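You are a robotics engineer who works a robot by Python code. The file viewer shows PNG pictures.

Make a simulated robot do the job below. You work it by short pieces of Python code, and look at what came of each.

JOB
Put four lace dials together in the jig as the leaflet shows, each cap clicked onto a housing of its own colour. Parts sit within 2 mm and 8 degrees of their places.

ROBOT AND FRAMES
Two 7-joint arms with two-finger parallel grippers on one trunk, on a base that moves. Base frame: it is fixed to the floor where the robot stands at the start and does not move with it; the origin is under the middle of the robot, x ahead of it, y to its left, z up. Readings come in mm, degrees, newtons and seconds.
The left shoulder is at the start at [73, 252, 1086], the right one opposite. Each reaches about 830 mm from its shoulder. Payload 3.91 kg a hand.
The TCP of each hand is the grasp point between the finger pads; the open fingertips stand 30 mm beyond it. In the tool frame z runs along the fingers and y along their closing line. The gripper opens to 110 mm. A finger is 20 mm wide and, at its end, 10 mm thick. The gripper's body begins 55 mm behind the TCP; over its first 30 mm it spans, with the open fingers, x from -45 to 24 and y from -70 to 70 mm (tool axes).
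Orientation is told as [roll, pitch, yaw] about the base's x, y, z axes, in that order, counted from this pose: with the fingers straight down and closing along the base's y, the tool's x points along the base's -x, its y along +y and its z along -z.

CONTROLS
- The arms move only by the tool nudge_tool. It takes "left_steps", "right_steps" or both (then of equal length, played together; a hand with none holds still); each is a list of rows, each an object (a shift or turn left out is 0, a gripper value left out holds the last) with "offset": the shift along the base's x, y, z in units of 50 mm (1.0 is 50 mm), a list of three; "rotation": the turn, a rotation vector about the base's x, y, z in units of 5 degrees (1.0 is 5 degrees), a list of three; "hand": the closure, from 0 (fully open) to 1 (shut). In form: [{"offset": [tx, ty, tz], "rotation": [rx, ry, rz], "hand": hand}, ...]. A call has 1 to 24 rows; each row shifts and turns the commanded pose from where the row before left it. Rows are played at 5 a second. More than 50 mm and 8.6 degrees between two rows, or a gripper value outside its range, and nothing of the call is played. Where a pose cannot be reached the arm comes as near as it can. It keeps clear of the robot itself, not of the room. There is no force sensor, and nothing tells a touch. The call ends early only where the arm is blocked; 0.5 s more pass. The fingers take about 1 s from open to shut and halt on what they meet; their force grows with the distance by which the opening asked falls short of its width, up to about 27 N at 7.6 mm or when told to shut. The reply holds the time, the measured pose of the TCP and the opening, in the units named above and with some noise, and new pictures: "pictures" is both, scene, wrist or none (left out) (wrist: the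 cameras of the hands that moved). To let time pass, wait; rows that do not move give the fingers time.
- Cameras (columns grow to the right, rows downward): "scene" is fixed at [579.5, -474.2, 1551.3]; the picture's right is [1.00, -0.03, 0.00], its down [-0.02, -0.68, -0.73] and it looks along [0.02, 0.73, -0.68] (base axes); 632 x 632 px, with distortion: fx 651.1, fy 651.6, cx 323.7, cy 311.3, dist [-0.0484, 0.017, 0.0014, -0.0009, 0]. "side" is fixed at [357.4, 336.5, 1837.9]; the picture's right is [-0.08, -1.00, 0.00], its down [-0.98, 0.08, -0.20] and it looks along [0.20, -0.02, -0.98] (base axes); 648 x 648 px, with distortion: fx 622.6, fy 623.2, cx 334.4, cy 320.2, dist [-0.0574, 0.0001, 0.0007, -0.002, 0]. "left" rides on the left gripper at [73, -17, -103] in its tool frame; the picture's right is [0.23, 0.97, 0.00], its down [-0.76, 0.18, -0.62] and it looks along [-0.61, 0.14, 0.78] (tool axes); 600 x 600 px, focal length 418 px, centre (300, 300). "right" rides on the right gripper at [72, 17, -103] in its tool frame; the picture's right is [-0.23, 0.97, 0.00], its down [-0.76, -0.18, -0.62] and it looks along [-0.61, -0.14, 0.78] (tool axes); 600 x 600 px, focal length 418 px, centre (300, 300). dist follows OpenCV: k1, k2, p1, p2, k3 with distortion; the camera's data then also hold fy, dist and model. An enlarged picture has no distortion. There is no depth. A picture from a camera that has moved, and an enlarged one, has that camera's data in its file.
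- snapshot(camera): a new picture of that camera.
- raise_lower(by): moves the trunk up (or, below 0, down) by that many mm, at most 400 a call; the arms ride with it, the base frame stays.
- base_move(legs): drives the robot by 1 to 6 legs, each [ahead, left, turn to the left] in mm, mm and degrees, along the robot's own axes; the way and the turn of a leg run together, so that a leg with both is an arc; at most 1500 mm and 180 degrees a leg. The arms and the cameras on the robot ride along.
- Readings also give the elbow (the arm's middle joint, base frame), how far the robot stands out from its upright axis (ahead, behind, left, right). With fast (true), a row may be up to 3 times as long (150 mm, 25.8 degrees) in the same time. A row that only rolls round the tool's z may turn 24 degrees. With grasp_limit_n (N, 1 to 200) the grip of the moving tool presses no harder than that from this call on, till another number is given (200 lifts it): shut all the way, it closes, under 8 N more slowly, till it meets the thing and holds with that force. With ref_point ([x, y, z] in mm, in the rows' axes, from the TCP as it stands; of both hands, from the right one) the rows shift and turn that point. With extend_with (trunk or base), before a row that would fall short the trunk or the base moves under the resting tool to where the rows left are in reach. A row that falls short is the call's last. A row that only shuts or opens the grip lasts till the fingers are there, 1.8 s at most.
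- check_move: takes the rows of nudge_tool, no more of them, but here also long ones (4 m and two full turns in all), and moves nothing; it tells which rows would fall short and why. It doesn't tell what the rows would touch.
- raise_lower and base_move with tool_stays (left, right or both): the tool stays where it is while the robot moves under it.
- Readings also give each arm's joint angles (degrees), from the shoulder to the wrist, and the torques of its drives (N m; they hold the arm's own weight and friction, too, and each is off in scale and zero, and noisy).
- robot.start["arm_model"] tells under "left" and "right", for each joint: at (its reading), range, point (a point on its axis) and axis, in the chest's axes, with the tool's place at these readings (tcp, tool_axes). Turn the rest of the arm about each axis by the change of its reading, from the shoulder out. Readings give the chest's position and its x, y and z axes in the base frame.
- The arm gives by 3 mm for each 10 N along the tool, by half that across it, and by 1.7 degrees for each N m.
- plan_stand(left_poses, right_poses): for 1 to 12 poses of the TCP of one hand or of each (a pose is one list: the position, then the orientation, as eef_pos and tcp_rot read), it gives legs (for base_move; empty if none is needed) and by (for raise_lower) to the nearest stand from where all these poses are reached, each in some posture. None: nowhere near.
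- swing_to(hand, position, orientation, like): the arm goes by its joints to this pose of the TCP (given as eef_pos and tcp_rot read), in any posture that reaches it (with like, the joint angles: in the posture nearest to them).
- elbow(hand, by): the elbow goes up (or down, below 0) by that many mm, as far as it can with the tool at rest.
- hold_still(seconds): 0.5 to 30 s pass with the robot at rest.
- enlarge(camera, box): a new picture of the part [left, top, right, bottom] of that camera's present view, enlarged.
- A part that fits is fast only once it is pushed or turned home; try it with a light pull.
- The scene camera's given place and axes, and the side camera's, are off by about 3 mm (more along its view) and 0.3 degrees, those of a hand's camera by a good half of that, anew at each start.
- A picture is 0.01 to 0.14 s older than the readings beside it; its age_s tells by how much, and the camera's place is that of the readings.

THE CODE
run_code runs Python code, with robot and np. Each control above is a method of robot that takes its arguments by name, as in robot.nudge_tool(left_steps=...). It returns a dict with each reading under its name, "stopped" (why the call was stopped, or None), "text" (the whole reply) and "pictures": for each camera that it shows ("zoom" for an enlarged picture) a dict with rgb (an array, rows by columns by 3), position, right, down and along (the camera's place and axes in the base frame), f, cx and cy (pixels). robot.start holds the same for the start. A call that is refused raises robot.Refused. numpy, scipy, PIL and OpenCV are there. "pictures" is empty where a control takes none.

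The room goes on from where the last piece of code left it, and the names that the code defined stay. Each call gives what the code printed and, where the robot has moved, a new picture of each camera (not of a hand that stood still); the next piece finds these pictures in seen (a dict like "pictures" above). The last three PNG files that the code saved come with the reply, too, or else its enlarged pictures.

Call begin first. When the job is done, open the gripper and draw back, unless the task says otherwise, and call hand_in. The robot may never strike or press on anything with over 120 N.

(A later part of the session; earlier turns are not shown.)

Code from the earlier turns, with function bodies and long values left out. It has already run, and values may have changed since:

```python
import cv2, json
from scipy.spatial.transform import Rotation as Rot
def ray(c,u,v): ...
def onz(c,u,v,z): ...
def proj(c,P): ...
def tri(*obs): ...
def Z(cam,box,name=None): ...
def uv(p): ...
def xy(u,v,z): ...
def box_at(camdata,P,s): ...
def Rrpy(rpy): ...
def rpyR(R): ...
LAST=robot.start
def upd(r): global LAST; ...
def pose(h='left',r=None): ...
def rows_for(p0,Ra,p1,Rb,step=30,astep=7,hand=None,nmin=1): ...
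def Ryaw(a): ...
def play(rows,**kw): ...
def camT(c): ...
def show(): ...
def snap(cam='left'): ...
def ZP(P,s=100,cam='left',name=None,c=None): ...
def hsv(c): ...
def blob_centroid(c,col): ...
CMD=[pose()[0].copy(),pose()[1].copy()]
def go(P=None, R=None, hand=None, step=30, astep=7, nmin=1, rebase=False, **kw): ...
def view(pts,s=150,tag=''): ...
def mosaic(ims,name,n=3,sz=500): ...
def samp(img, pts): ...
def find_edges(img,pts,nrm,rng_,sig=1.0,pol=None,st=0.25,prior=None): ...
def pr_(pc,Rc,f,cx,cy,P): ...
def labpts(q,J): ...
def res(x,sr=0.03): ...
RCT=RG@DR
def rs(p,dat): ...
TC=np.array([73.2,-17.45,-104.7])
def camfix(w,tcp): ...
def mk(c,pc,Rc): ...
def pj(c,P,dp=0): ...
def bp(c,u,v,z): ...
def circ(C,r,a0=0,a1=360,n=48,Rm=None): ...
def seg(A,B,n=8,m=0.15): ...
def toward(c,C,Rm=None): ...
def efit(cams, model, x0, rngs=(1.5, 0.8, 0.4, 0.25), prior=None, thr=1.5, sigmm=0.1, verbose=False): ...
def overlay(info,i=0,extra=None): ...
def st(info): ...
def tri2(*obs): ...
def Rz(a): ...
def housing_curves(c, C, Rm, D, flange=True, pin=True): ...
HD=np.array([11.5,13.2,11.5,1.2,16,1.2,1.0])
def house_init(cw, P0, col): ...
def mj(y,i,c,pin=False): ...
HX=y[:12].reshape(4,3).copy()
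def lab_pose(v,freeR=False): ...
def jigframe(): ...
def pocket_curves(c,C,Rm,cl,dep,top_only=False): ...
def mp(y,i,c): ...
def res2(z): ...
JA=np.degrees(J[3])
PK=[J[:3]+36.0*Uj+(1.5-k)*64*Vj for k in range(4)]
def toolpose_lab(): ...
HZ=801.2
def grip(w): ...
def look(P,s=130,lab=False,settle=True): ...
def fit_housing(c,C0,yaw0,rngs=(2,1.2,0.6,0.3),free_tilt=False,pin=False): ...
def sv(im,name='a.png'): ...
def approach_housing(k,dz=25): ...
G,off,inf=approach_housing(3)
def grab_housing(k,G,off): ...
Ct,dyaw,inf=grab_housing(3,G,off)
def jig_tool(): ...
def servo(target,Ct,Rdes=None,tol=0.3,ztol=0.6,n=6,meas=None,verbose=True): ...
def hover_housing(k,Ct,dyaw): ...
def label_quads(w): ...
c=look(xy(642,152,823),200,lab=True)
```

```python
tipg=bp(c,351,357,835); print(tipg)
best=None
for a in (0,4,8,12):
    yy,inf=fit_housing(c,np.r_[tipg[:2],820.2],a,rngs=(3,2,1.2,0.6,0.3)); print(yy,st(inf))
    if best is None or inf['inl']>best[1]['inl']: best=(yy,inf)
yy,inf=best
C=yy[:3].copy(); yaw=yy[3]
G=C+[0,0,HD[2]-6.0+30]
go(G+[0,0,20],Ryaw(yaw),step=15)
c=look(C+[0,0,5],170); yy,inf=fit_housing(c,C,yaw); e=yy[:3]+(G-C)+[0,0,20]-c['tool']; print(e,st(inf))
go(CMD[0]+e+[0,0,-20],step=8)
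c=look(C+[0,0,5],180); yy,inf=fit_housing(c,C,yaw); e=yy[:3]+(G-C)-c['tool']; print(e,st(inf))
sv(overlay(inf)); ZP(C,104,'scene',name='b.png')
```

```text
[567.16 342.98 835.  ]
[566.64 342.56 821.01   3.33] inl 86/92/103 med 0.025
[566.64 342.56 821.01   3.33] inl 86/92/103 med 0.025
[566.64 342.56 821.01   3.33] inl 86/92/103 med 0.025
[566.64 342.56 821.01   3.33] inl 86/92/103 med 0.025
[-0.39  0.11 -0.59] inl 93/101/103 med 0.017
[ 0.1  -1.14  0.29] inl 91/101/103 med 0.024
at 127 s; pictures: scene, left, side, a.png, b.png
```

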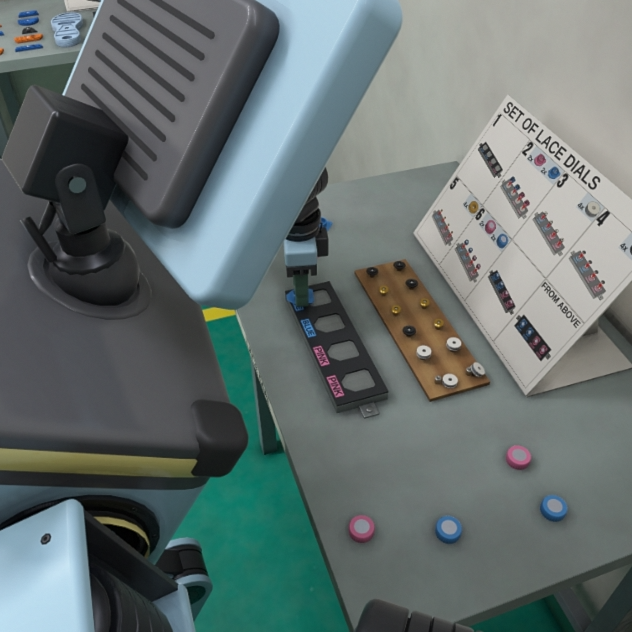

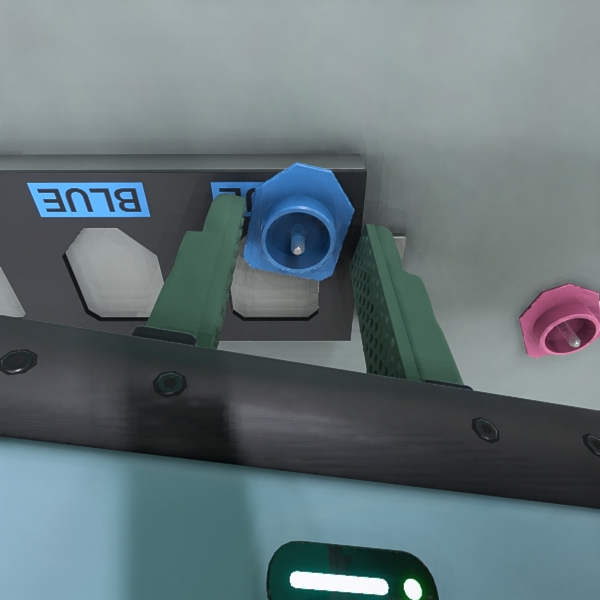

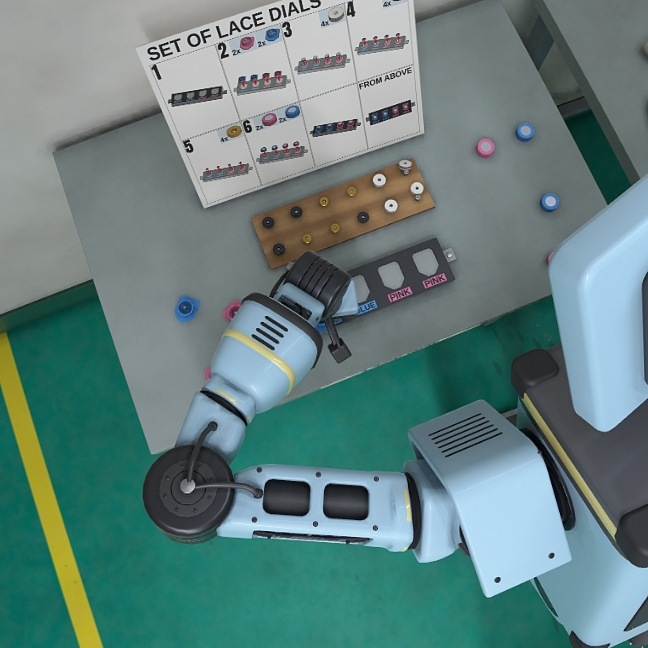

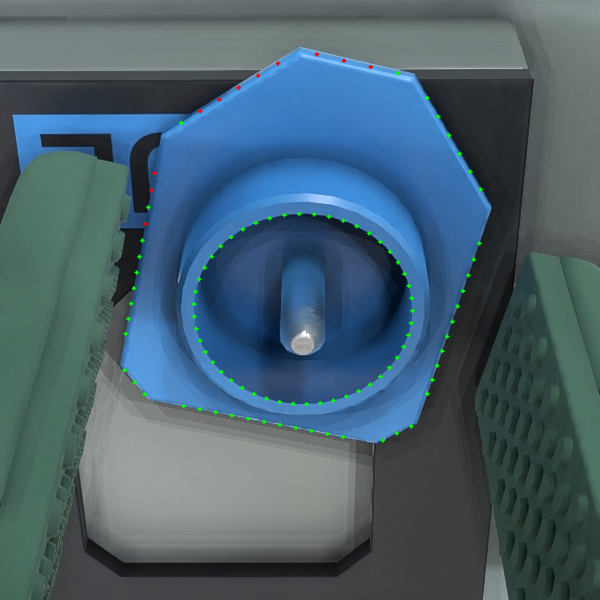

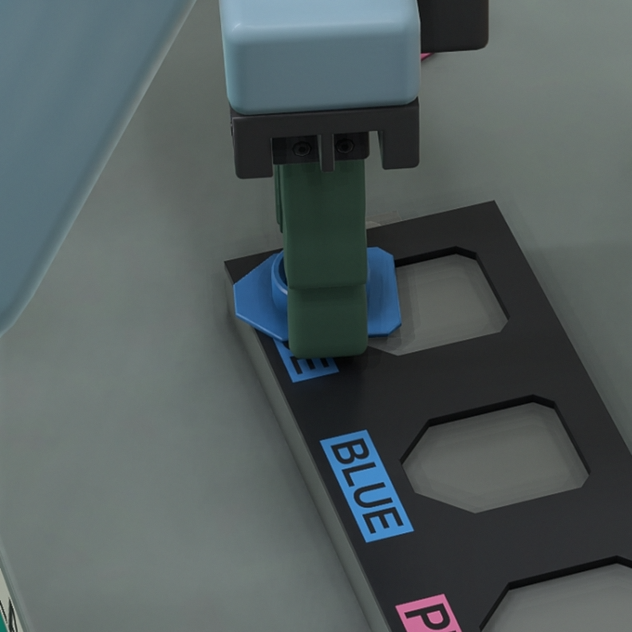

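```python
go(CMD[0]+e*0.8)
go(hand=1.0,grasp_limit_n=12); print('width',LAST['left_gripper_width'])
Ct=np.array([0,0,33.4])
def inhand_h(Ct,dy=0,settle=True):
    c=look(CMD[0]+[0,0,-30],180,settle=settle); C0=c['tool']+c['R']@Ct
    yy,inf=fit_housing(c,C0,rpyR(c['R'])[2]+dy,free_tilt=True)
    Ct=c['R'].T@(yy[:3]-c['tool']); print('t',LAST['clock'],'w',LAST['left_gripper_width'],'in hand',Ct,'yaw %.2f'%(yy[3]-rpyR(c['R'])[2]),'tilt',yy[4:],st(inf))
    return Ct,yy[3]-rpyR(c['R'])[2],inf
Ct,dyaw,inf=inhand_h(Ct)
go(CMD[0]+[0,0,3])
for i in range(3):
    Ct,dyaw,inf=inhand_h(Ct,dyaw); upd(robot.hold_still(seconds=1.5))
for d in [(8,-8,0),(-8,8,0),(8,-8,0)]:
    if LAST['left_gripper_width']<20: break
    go(CMD[0]+d,step=6); Ct,dyaw,inf=inhand_h(Ct,dyaw)
sv(overlay(inf))
```

```text
width 26.4
t 129.3 w 26.4 in hand [-0.04 -0.06 33.15] yaw -0.18 tilt [0.03 0.1 ] inl 65/75/103 med 0.024
t 130.3 w 26.4 in hand [-0.06 -0.05 33.17] yaw 0.03 tilt [ 0.11 -0.  ] inl 56/75/103 med 0.027
t 132.3 w 26.4 in hand [-0.05 -0.05 33.16] yaw 0.05 tilt [0.13 0.  ] inl 56/75/103 med 0.025
t 134.3 w 26.4 in hand [-0.04 -0.06 33.13] yaw 0.02 tilt [0.13 0.02] inl 57/75/103 med 0.027
t 137.2 w 26.4 in hand [ 0.08 -0.07 32.97] yaw -0.09 tilt [0.08 0.07] inl 64/76/103 med 0.033
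t 138.5 w 26.4 in hand [ 0.07 -0.07 32.98] yaw -0.13 tilt [-0.    0.07] inl 61/74/103 med 0.029
t 139.7 w 26.4 in hand [ 0.   -0.06 33.08] yaw 0.06 tilt [ 0.15 -0.01] inl 63/76/103 med 0.030
at 140 s; pictures: scene, left, side, a.png
```

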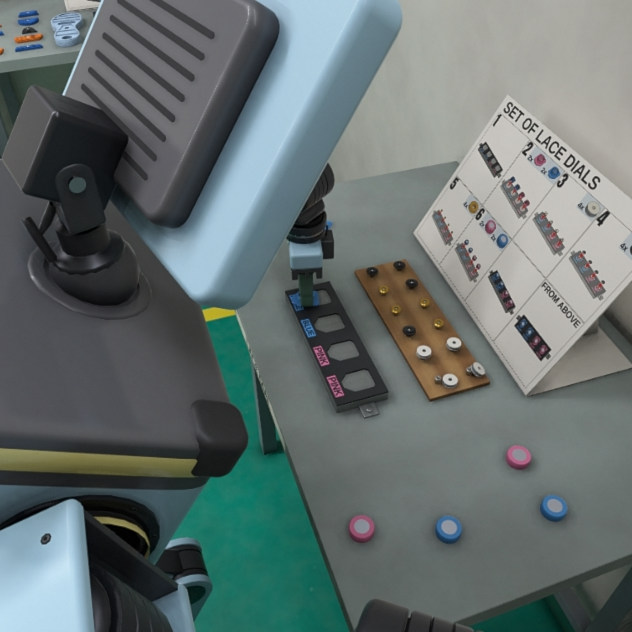

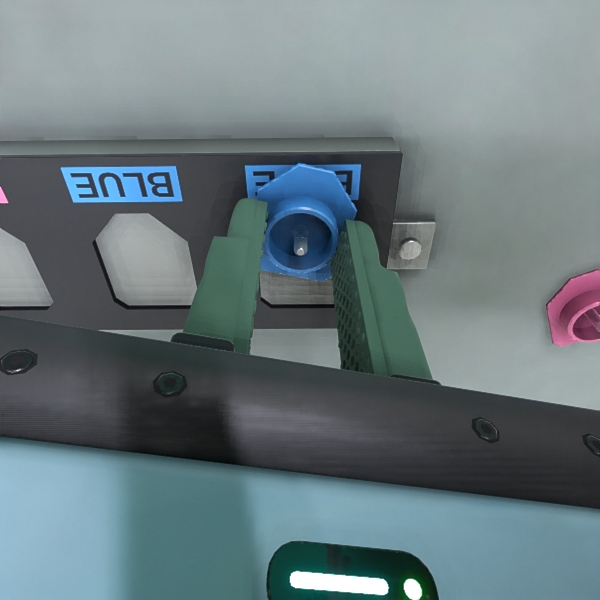

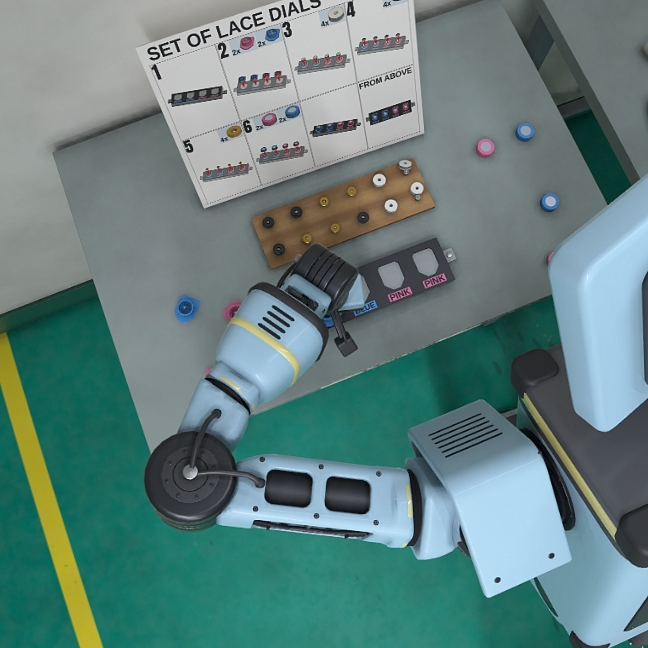

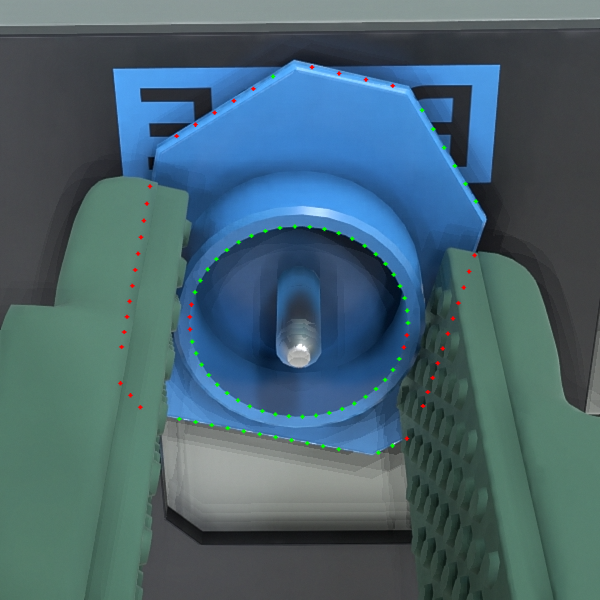

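```python
def held(wmin): 
    ok=LAST['left_gripper_width']>wmin
    if not ok: print('LOST: width',LAST['left_gripper_width'])
    return ok
def check_housing(k,Ct,dyaw):
    c=look(PK[k],190,lab=True); yy,inf=fit_housing(c,c['tool']+c['R']@Ct,rpyR(c['R'])[2]+dyaw,free_tilt=True)
    print('housing - pocket',yy[:3]-PK[k],'yaw %.2f'%(yy[3]-JA),'tilt',yy[4:],st(inf),c['nlab'],'w',LAST['left_gripper_width'])
    return overlay(inf,extra=np.concatenate([p[0] for p in pocket_curves(c,PK[k],Rz(JA),np.ones(5)*.8,0)]))
Ct=np.array([-0.04,-0.06,33.13]); dyaw=0.0
Rd=Ryaw(JA-dyaw); T=PK[0]+[0,0,5.0]
go(T-Rd@Ct+[0,0,1],Rd,step=6,astep=3)
servo(T,Ct,Rd,tol=0.35)
sv(check_housing(0,Ct,dyaw))
```

```text
err [-1.02  0.26 -1.07] rpy [-0.12  0.05 17.17]
  err [0.06 0.18 0.06] rpy [-0.19  0.13 17.21]
housing - pocket [-0.08 -0.2   5.04] yaw 0.34 tilt [-0.04  0.22] inl 68/72/103 med 0.027 2 w 26.4
at 143 s; pictures: scene, left, side, a.png
```

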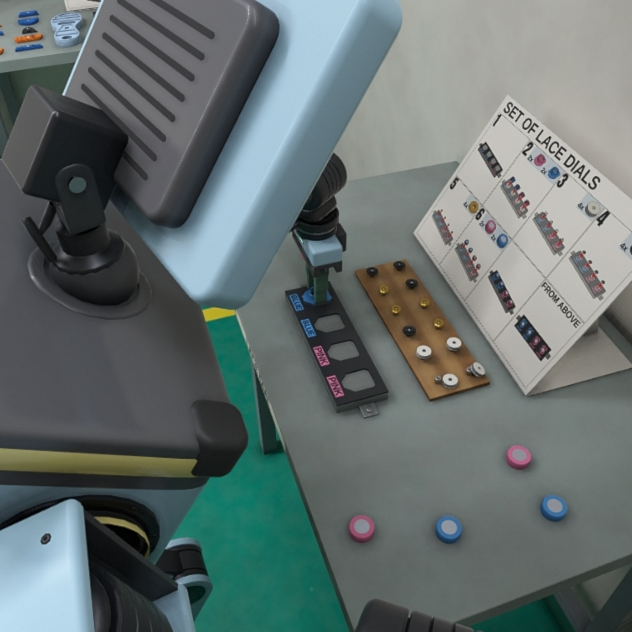

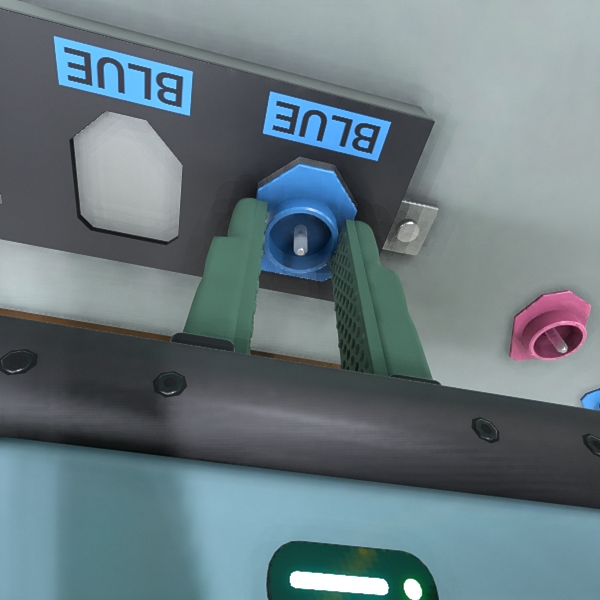

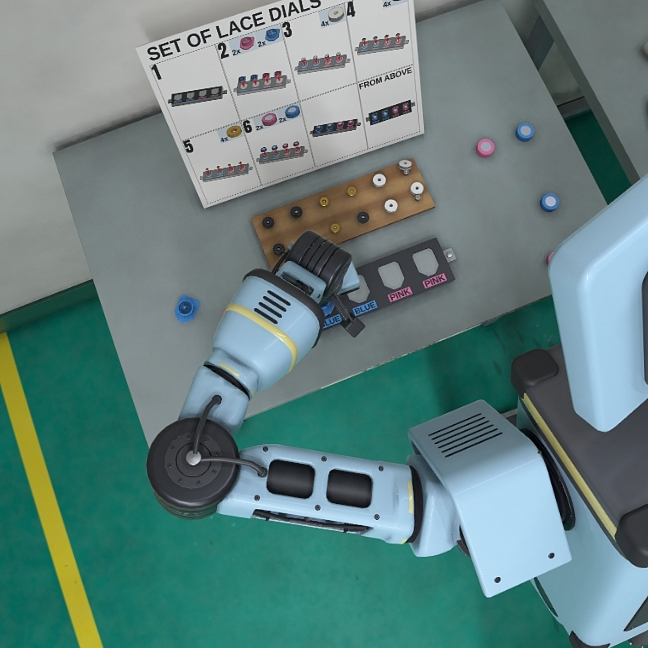

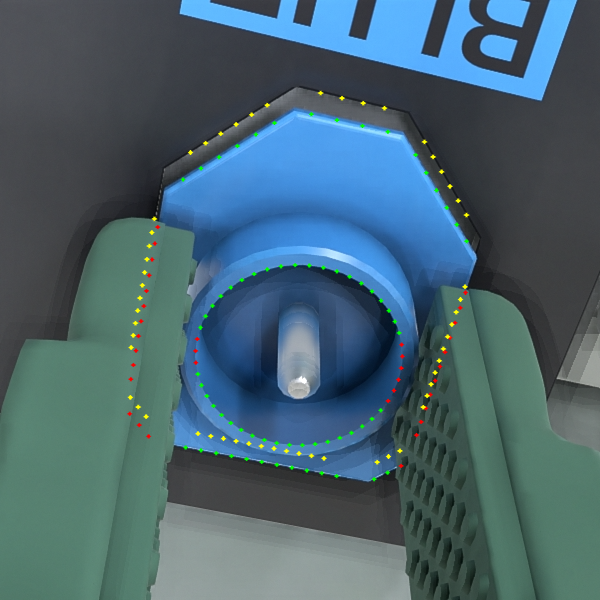

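```python
def lower(Txy,Ct,zs,tol=0.45,meas=None,n=4):
    meas=meas or jig_tool
    p,R=meas(); e=np.r_[Txy[:2],zs[0]]-(p+R@Ct)
    for zt in zs:
        cur=p+R@Ct; e=np.r_[Txy[:2],zt]-cur
        go(CMD[0]+e*[0.6,0.6,1])
        for it in range(n):
            p,R=meas(); e=np.r_[Txy[:2],zt]-(p+R@Ct); print('  z',round(zt,1),'err',e)
            if np.linalg.norm(e[:2])<tol or it==n-1: break
            go(CMD[0]+e*[0.7,0.7,0])
    return e
lower(PK[0],Ct,[822.0,819.8]); lower(PK[0],Ct,[818.2],tol=0.7)
a=check_housing(0,Ct,dyaw)
go(hand=grip(38)); go(CMD[0]+[0,0,12],step=6)
def seat(k,z0=817.8):
    c=look(PK[k],190,lab=True); yy,inf=fit_housing(c,np.r_[PK[k][:2],z0],JA,free_tilt=True,rngs=(1.2,0.6,0.3))
    print('seat',k,yy[:3]-PK[k],'yaw %.2f'%(yy[3]-JA),'tilt',yy[4:],st(inf),c['nlab']); return yy,overlay(inf)
yy,b=seat(0); mosaic([a,b],'a.png',n=2,sz=600)
```

```text
z 822.0 err [-0.05 -0.72  0.43]
  z 822.0 err [-0.02  0.37  0.36]
  z 819.8 err [-0.08 -0.11 -0.32]
  z 818.2 err [ 0.8  -0.11 -0.02]
  z 818.2 err [-0.21 -0.05  0.04]
housing - pocket [ 0.13  0.04 -0.99] yaw 0.33 tilt [-0.14  0.41] inl 71/72/103 med 0.011 2 w 26.4
seat 0 [ 1.36  0.77 -3.98] yaw 0.32 tilt [-0.65 -0.44] inl 80/94/103 med 0.035 2
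at 151 s; pictures: scene, left, side, a.png
```

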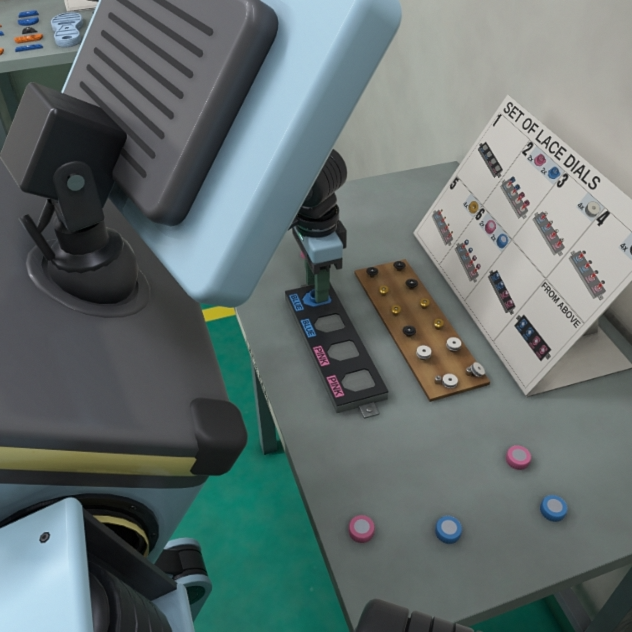

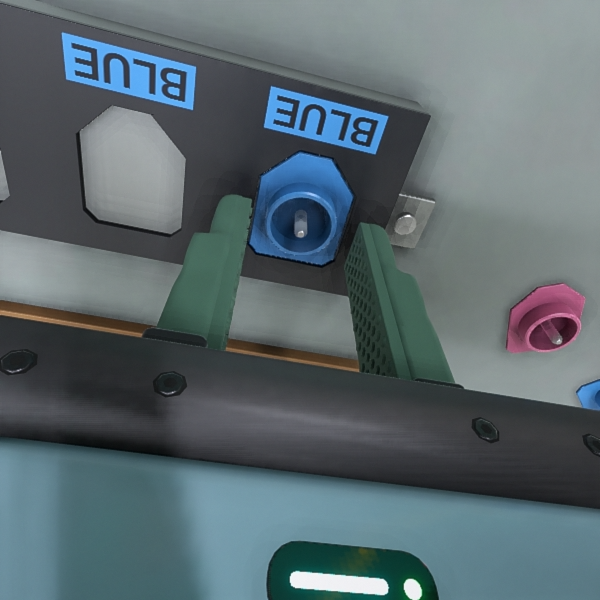

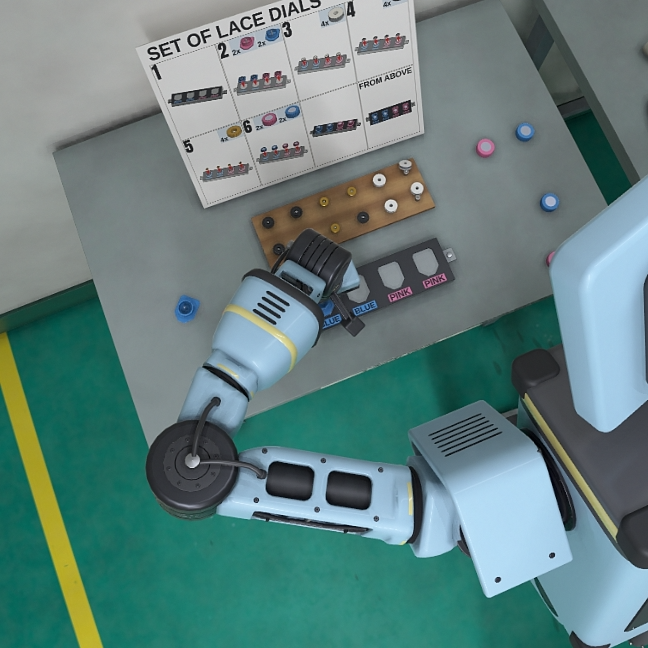

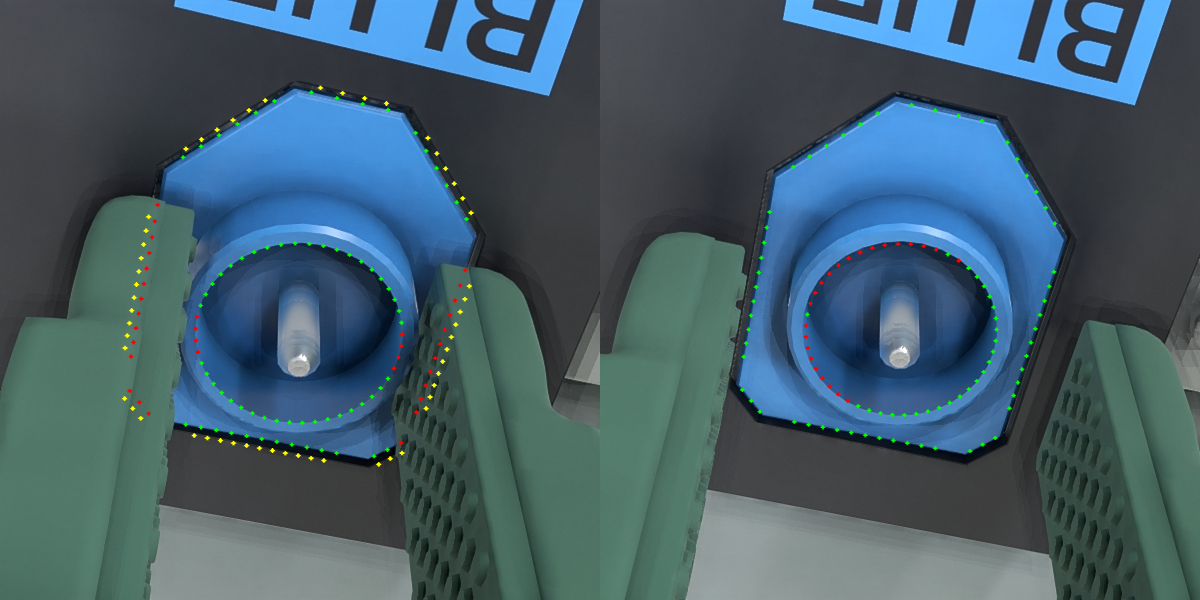

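```python
def carry(P,R=None,vmax=10,amax=4,wmin=None):
    # smooth straight move, eased in and out, in one or more calls
    P=np.asarray(P,float); R=CMD[1] if R is None else R
    dp=P-CMD[0]; rv=np.degrees(Rot.from_matrix(R@CMD[1].T).as_rotvec())
    n=max(np.linalg.norm(dp)/vmax,np.linalg.norm(rv)/amax); parts=int(max(1,np.ceil(n/20)))
    for k in range(parts):
        m=int(np.ceil(n/parts))
        w=np.array([.25,.6]+[1]*max(m-1,1)+[.6,.25]); w=w/w.sum()/parts
        rows=[{'offset':[float(x) for x in dp*a/50],'rotation':[float(x) for x in rv*a/5]} for a in w]
        r=play(rows); CMD[0]=CMD[0]+dp/parts; CMD[1]=Rot.from_rotvec(np.radians(rv/parts)).as_matrix()@CMD[1]
        e=pose()[0]-CMD[0]
        if np.linalg.norm(e)>5 or r['stopped']: print('!! off by',e,r['text'][:200]); return False
        if wmin is not None and not held(wmin): return False
    return True
def fetch_housing(k):
    h=HX[k]; C=np.r_[h[:2],HZ]; G=C+[0,0,HD[2]-6.2+30]
    go(np.r_[CMD[0][:2],max(CMD[0][2],885)],step=15); go(np.r_[h[:2],885],Ryaw(h[2]),hand=grip(42))
    go(G+[0,0,20],step=15)
    c=look(C+[0,0,5],170); yy,inf=fit_housing(c,C,h[2]); e=yy[:3]+(G-C)+[0,0,20]-c['tool']; print('above',e,st(inf))
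    if inf['inl']<70 or np.linalg.norm(e)>4: return None
    go(CMD[0]+e+[0,0,-20],step=8)
    c=look(C+[0,0,5],180); yy,inf=fit_housing(c,C,h[2]); e=yy[:3]+(G-C)-c['tool']; print('at grip',e,st(inf))
    if np.linalg.norm(e)>0.7 and np.linalg.norm(e)<4: go(CMD[0]+e*0.8)
    go(hand=1.0,grasp_limit_n=18); upd(robot.hold_still(seconds=0.5))
    carry(CMD[0]+[0,0,4],vmax=4)
    return inhand_h(np.array([0,0,33.2]))
Ct,dyaw,inf=fetch_housing(0); a=overlay(inf)
def bring_housing(k,Ct,dyaw):
    Rd=Ryaw(JA-dyaw); T=PK[k]+[0,0,5.0]
    if not carry(np.r_[CMD[0][:2],874],wmin=20): return
    if not carry(np.r_[(T-Rd@Ct)[:2],874],Rd,wmin=20): return
    if not carry(T-Rd@Ct+[0,0,1],vmax=6,wmin=20): return
    servo(T,Ct,Rd,tol=0.35)
    return check_housing(k,Ct,dyaw)
b=bring_housing(1,Ct,dyaw)
if b is not None: mosaic([a,b],'a.png',n=2,sz=600)
```

```text
above [ 0.26 -0.7   0.3 ] inl 104/104/103 med 0.017
at grip [0.2  0.26 1.47] inl 101/104/103 med 0.019
t 161.2 w 25.8 in hand [ 0.15 -0.14 33.66] yaw -0.18 tilt [-0.51  0.04] inl 56/73/103 med 0.033
  err [-0.23 -0.59 -0.76] rpy [-0.35  0.13 17.2 ]
  err [-0.24 -0.59 -0.81] rpy [ 0.14 -0.06 17.19]
  err [-0.23  0.4   0.2 ] rpy [ 0.11 -0.04 17.19]
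  err [-0.24  0.35  0.2 ] rpy [ 0.13 -0.03 17.2 ]
  err [ 0.76 -0.71  0.19] rpy [ 0.11 -0.05 17.2 ]
  err [-0.29  0.38  0.14] rpy [ 0.13 -0.12 17.19]
housing - pocket [ 0.45 -0.25  4.51] yaw 0.19 tilt [ 0.04 -0.21] inl 71/73/103 med 0.023 3 w 25.8
at 178 s; pictures: scene, left, side, a.png
```

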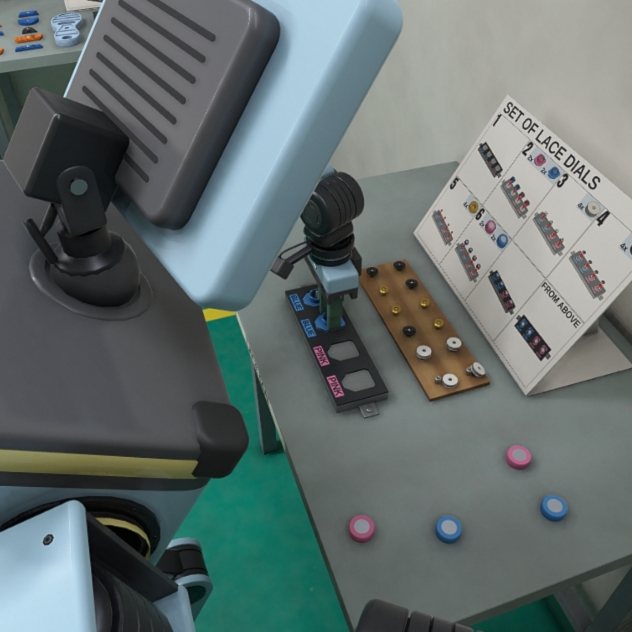

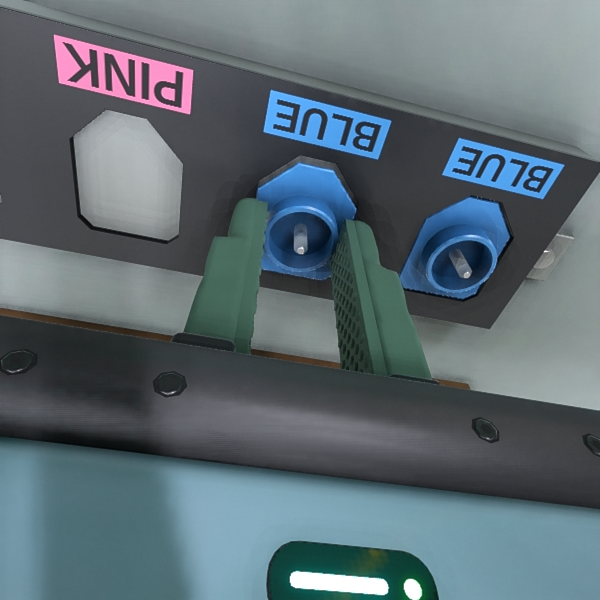

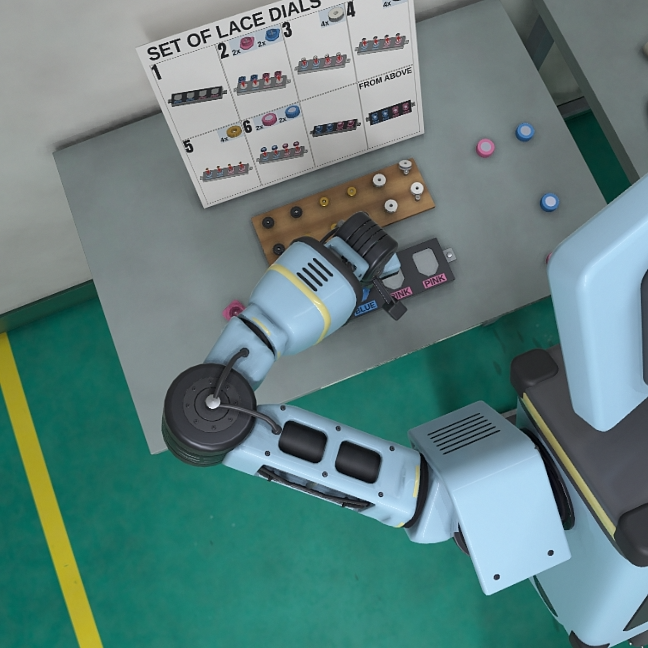

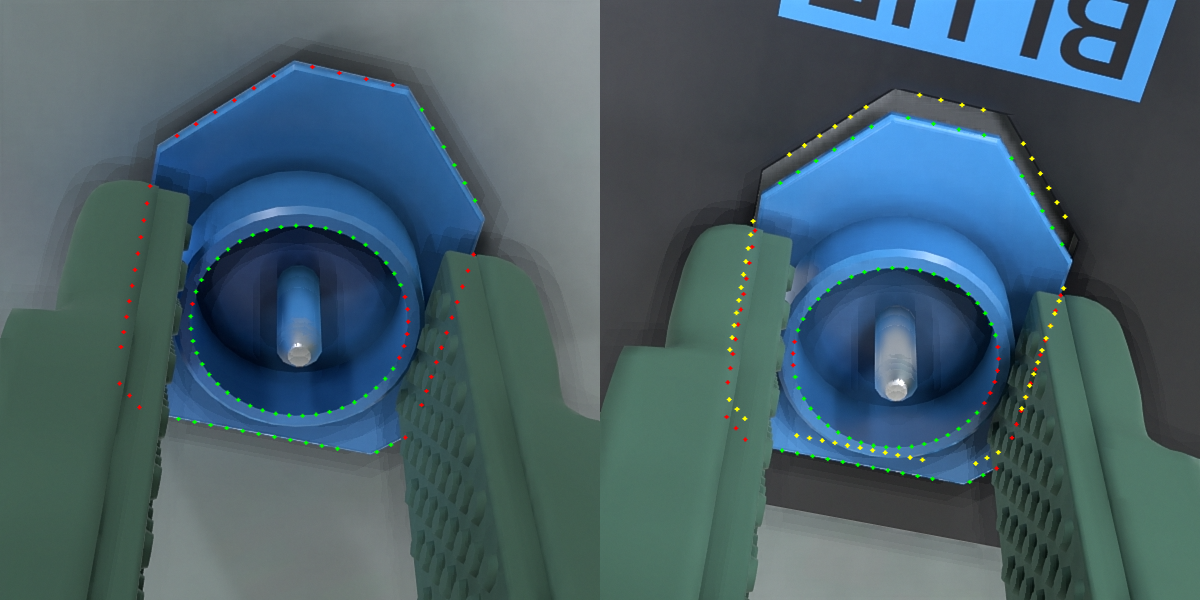

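```python
def servo(target,Ct,Rdes=None,tol=0.55,ztol=0.6,n=5,meas=None,verbose=True):
    meas=meas or jig_tool
    for it in range(n):
        p,R=meas(); e=target-(p+R@Ct)
        if verbose: print('  err',e,'rpy',rpyR(R))
        da=0 if Rdes is None else np.degrees(np.linalg.norm(Rot.from_matrix(Rdes@R.T).as_rotvec()))
        if np.abs(e[:2]).max()<tol and abs(e[2])<ztol and da<0.6: break
        if it==n-1: break
        if np.linalg.norm(e)>6: print('too far off'); break
        if da>0.45: Rn=Rdes@R.T@CMD[1]; e=target-(p+Rdes@Ct)
        else: Rn=CMD[1]
        go(CMD[0]+e*(np.abs(e)>0.4)*(1.0 if it==0 else 0.8),Rn)
    return e,R
def lower(Txy,Ct,zs,tol=0.55,meas=None,n=4):
    meas=meas or jig_tool
    p,R=meas()
    for zt in zs:
        cur=p+R@Ct; e=np.r_[Txy[:2],zt]-cur
        go(CMD[0]+e*[0.4,0.4,1])
        for it in range(n):
            p,R=meas(); e=np.r_[Txy[:2],zt]-(p+R@Ct); print('  z',round(zt,1),'err',e)
            if np.abs(e[:2]).max()<tol or it==n-1 or np.abs(e[:2]).max()>3: break
            go(CMD[0]+e*(np.abs(e)>0.4)*[0.8,0.8,0])
    return e
def seat(k,z0=817.8):
    c=look(PK[k],190,lab=True)
    yy,inf=efit([c],lambda y,i,c:housing_curves(c,np.r_[y[:2],z0],Rz(y[2]),HD,pin=False),np.r_[PK[k][:2],JA],rngs=(1.2,0.6,0.3))
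    print('seat',k,yy[:2]-PK[k][:2],'yaw %.2f'%(yy[2]-JA),st(inf),c['nlab']); return yy,overlay(inf)
def set_housing(k,Ct,dyaw):
    lower(PK[k],Ct,[822.0,819.8]); e=lower(PK[k],Ct,[818.2],tol=0.8)
    a=check_housing(k,Ct,dyaw)
    if abs(e[2])>1.2: return a,a
    go(hand=grip(38)); go(CMD[0]+[0,0,14],step=6)
    return a,seat(k)[1]
a,b=set_housing(1,Ct,dyaw); mosaic([a,b],'a.png',n=2,sz=600)
```

```text
z 822.0 err [-0.29 -0.72  0.06]
  z 822.0 err [-0.24  0.3   0.12]
  z 819.8 err [ 0.82  0.27 -0.08]
  z 819.8 err [-0.21  0.29 -0.06]
  z 818.2 err [-0.21  0.31 -0.25]
housing - pocket [ 0.46 -0.18 -1.13] yaw 0.25 tilt [ 0.06 -0.  ] inl 71/73/103 med 0.009 3 w 25.8
seat 1 [ 0.36 -0.22] yaw 0.26 inl 63/101/103 med 0.053 3
at 186 s; pictures: scene, left, side, a.png
```

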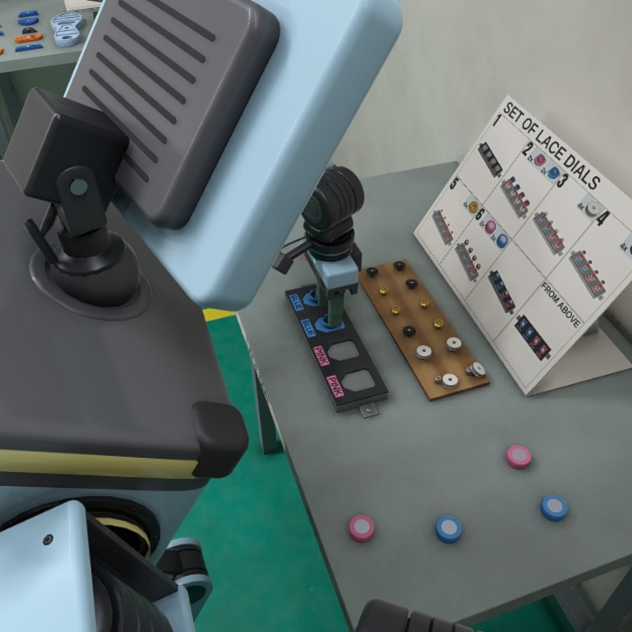

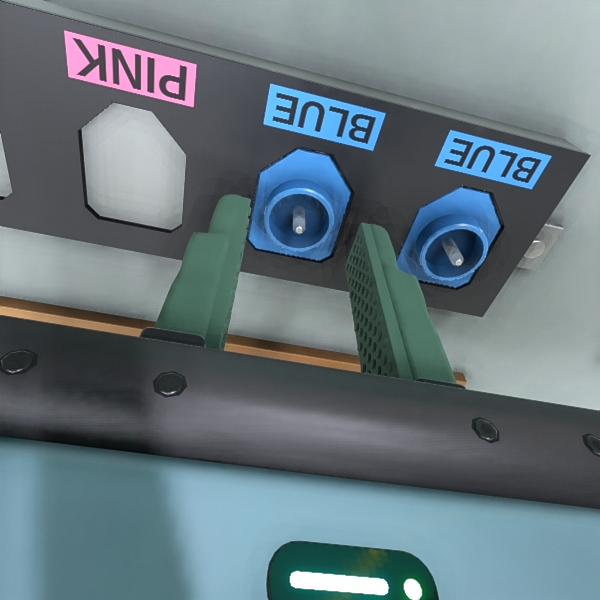

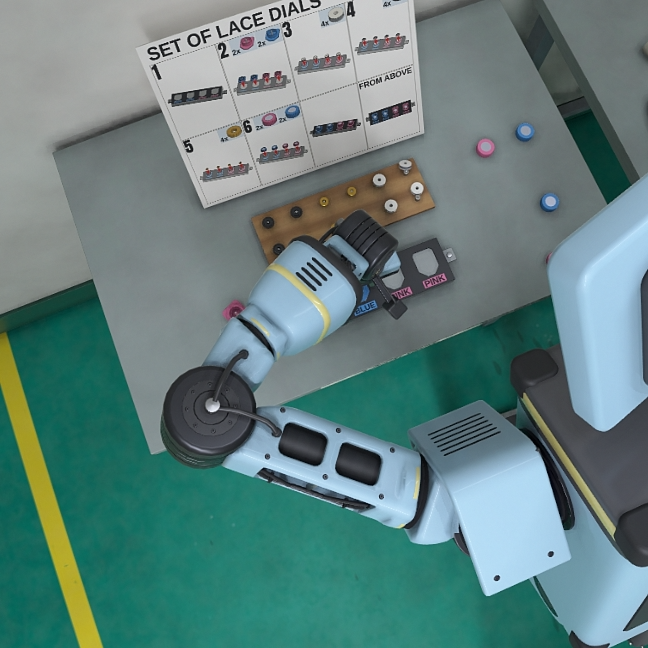

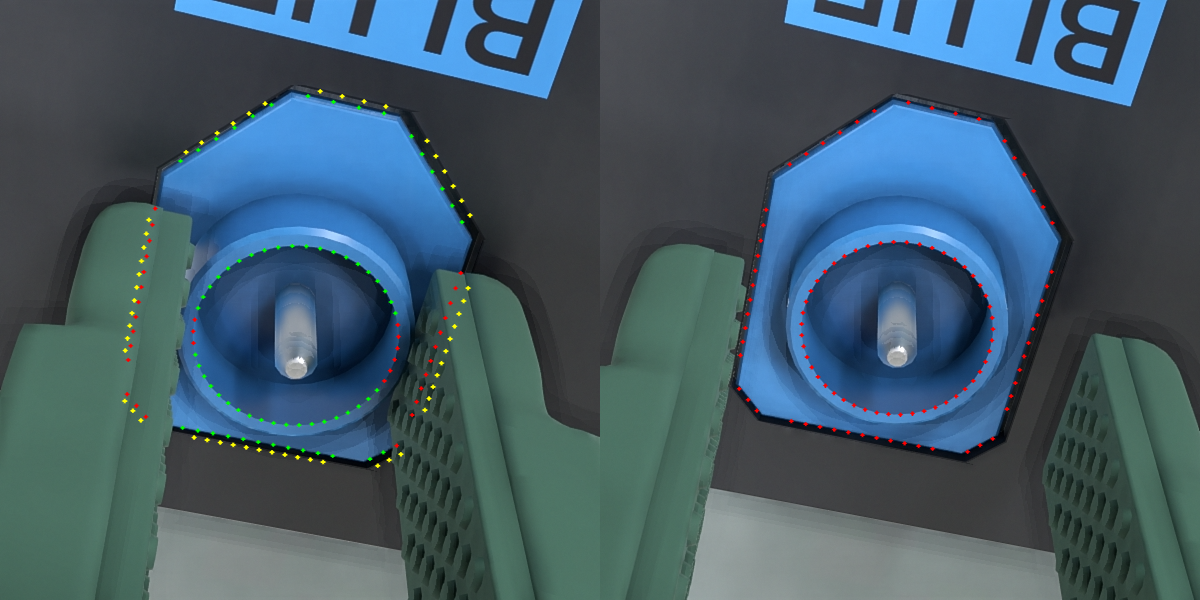

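```python
Ct,dyaw,inf=fetch_housing(1); a=overlay(inf)
b=bring_housing(3,Ct,dyaw)
if b is not None: mosaic([a,b],'a.png',n=2,sz=600)
```

```text
above [ 0.94 -0.69 -0.52] inl 103/104/103 med 0.015
at grip [0.17 0.26 1.42] inl 102/102/103 med 0.020
t 196.2 w 25.8 in hand [-0.26 -0.05 33.4 ] yaw -0.26 tilt [-0.05 -0.14] inl 58/74/103 med 0.027
  err [-0.58 -0.75 -1.2 ] rpy [-0.08 -0.02 17.29]
  err [ 0.45 -0.77 -0.23] rpy [-0.05 -0.07 17.27]
  err [-0.49  0.21  0.8 ] rpy [-0.09 -0.04 17.29]
  err [-0.03  0.25 -0.38] rpy [-0.12 -0.04 17.27]
housing - pocket [-0.01 -0.34  5.31] yaw 0.10 tilt [-0.09  0.05] inl 72/73/103 med 0.021 2 w 25.8
at 212 s; pictures: scene, left, side, a.png
```

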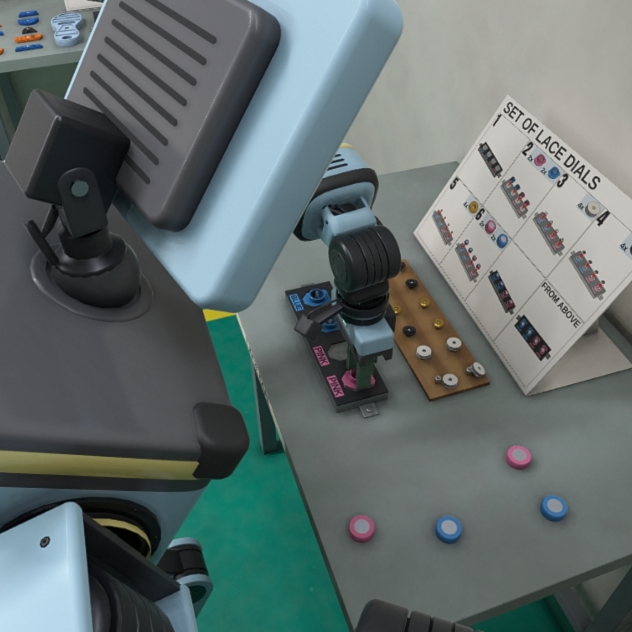

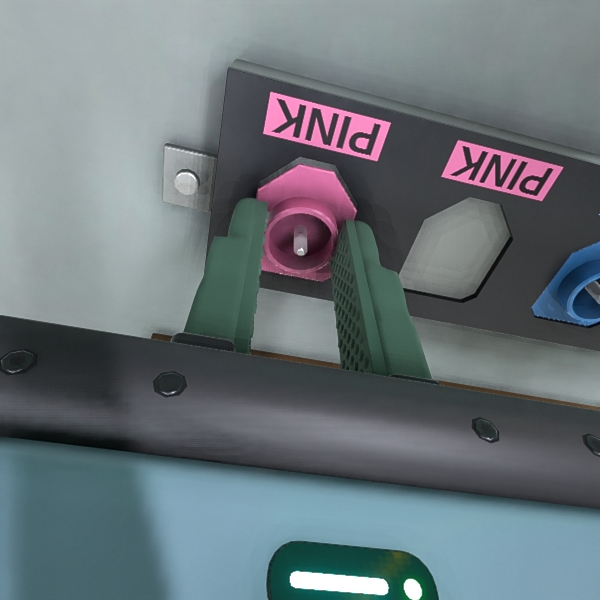

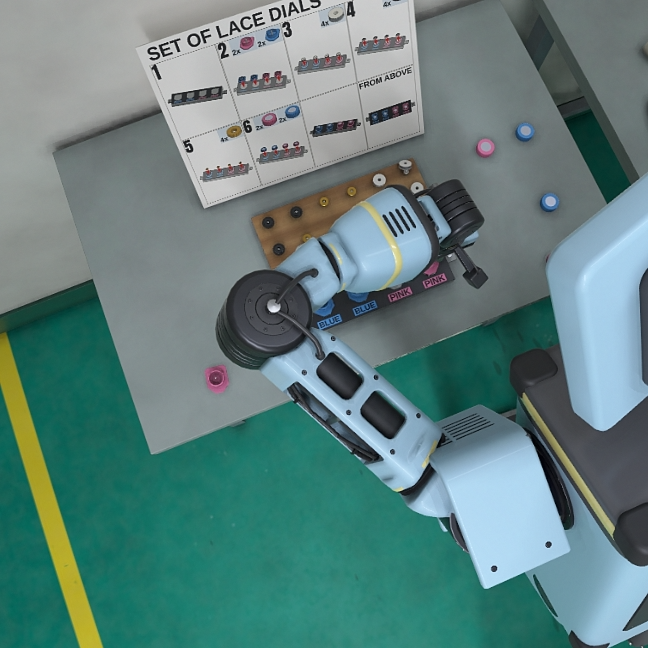

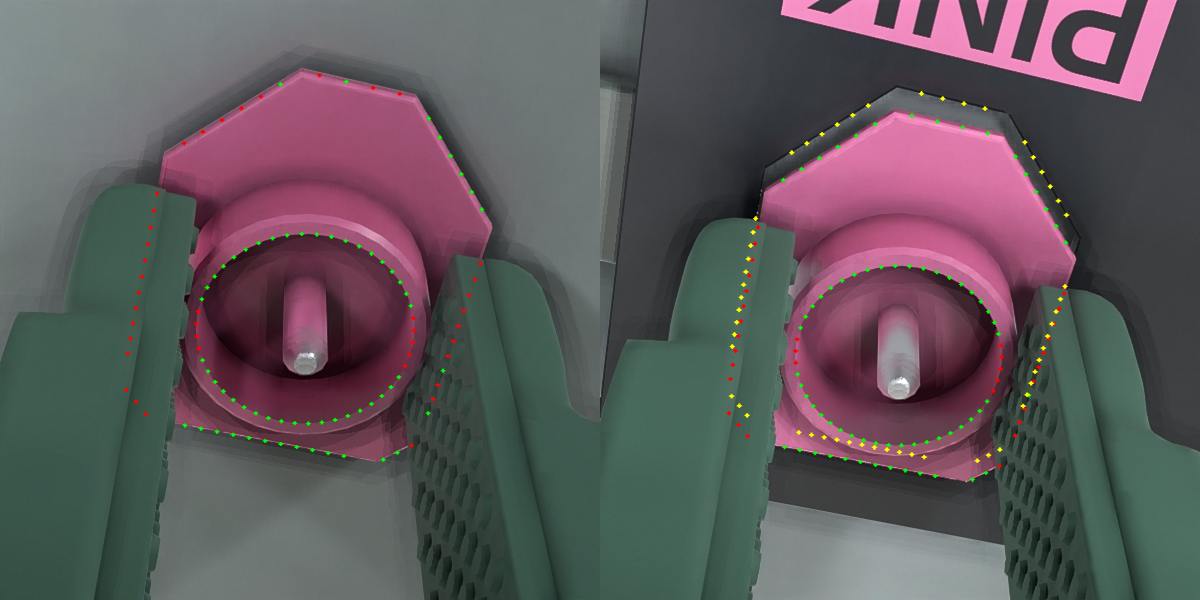

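```python
a,b=set_housing(3,Ct,dyaw)
if LAST['left_gripper_width']>33:
    Ct,dyaw,inf=fetch_housing(2)
    c_=bring_housing(2,Ct,dyaw)
    if c_ is not None: mosaic([a,b,c_],'a.png',n=3,sz=600)
```

```text
z 822.0 err [0.03 0.3  0.02]
  z 819.8 err [0.2  0.37 0.54]
  z 818.2 err [ 0.16  0.37 -0.07]
housing - pocket [-0.12 -0.33 -0.87] yaw 0.26 tilt [-0.03  0.22] inl 72/72/103 med 0.014 2 w 25.8
seat 3 [-0.31 -0.5 ] yaw 0.78 inl 58/99/103 med 0.066 2
above [ 0.17 -1.69  0.07] inl 103/104/103 med 0.018
at grip [-0.29  1.88 -0.36] inl 103/104/103 med 0.025
t 229.9 w 26.3 in hand [ 0.53 -0.09 32.4 ] yaw -0.61 tilt [-0.17 -0.04] inl 61/76/103 med 0.029
  err [ 0.24 -0.32 -1.05] rpy [-0.25  0.03 17.62]
  err [ 0.24 -0.32 -0.01] rpy [-0.27  0.06 17.63]
housing - pocket [-0.2   0.34  4.95] yaw 0.33 tilt [-0.21  0.15] inl 71/75/103 med 0.021 3 w 26.3
at 244 s; pictures: scene, left, side, a.png
```

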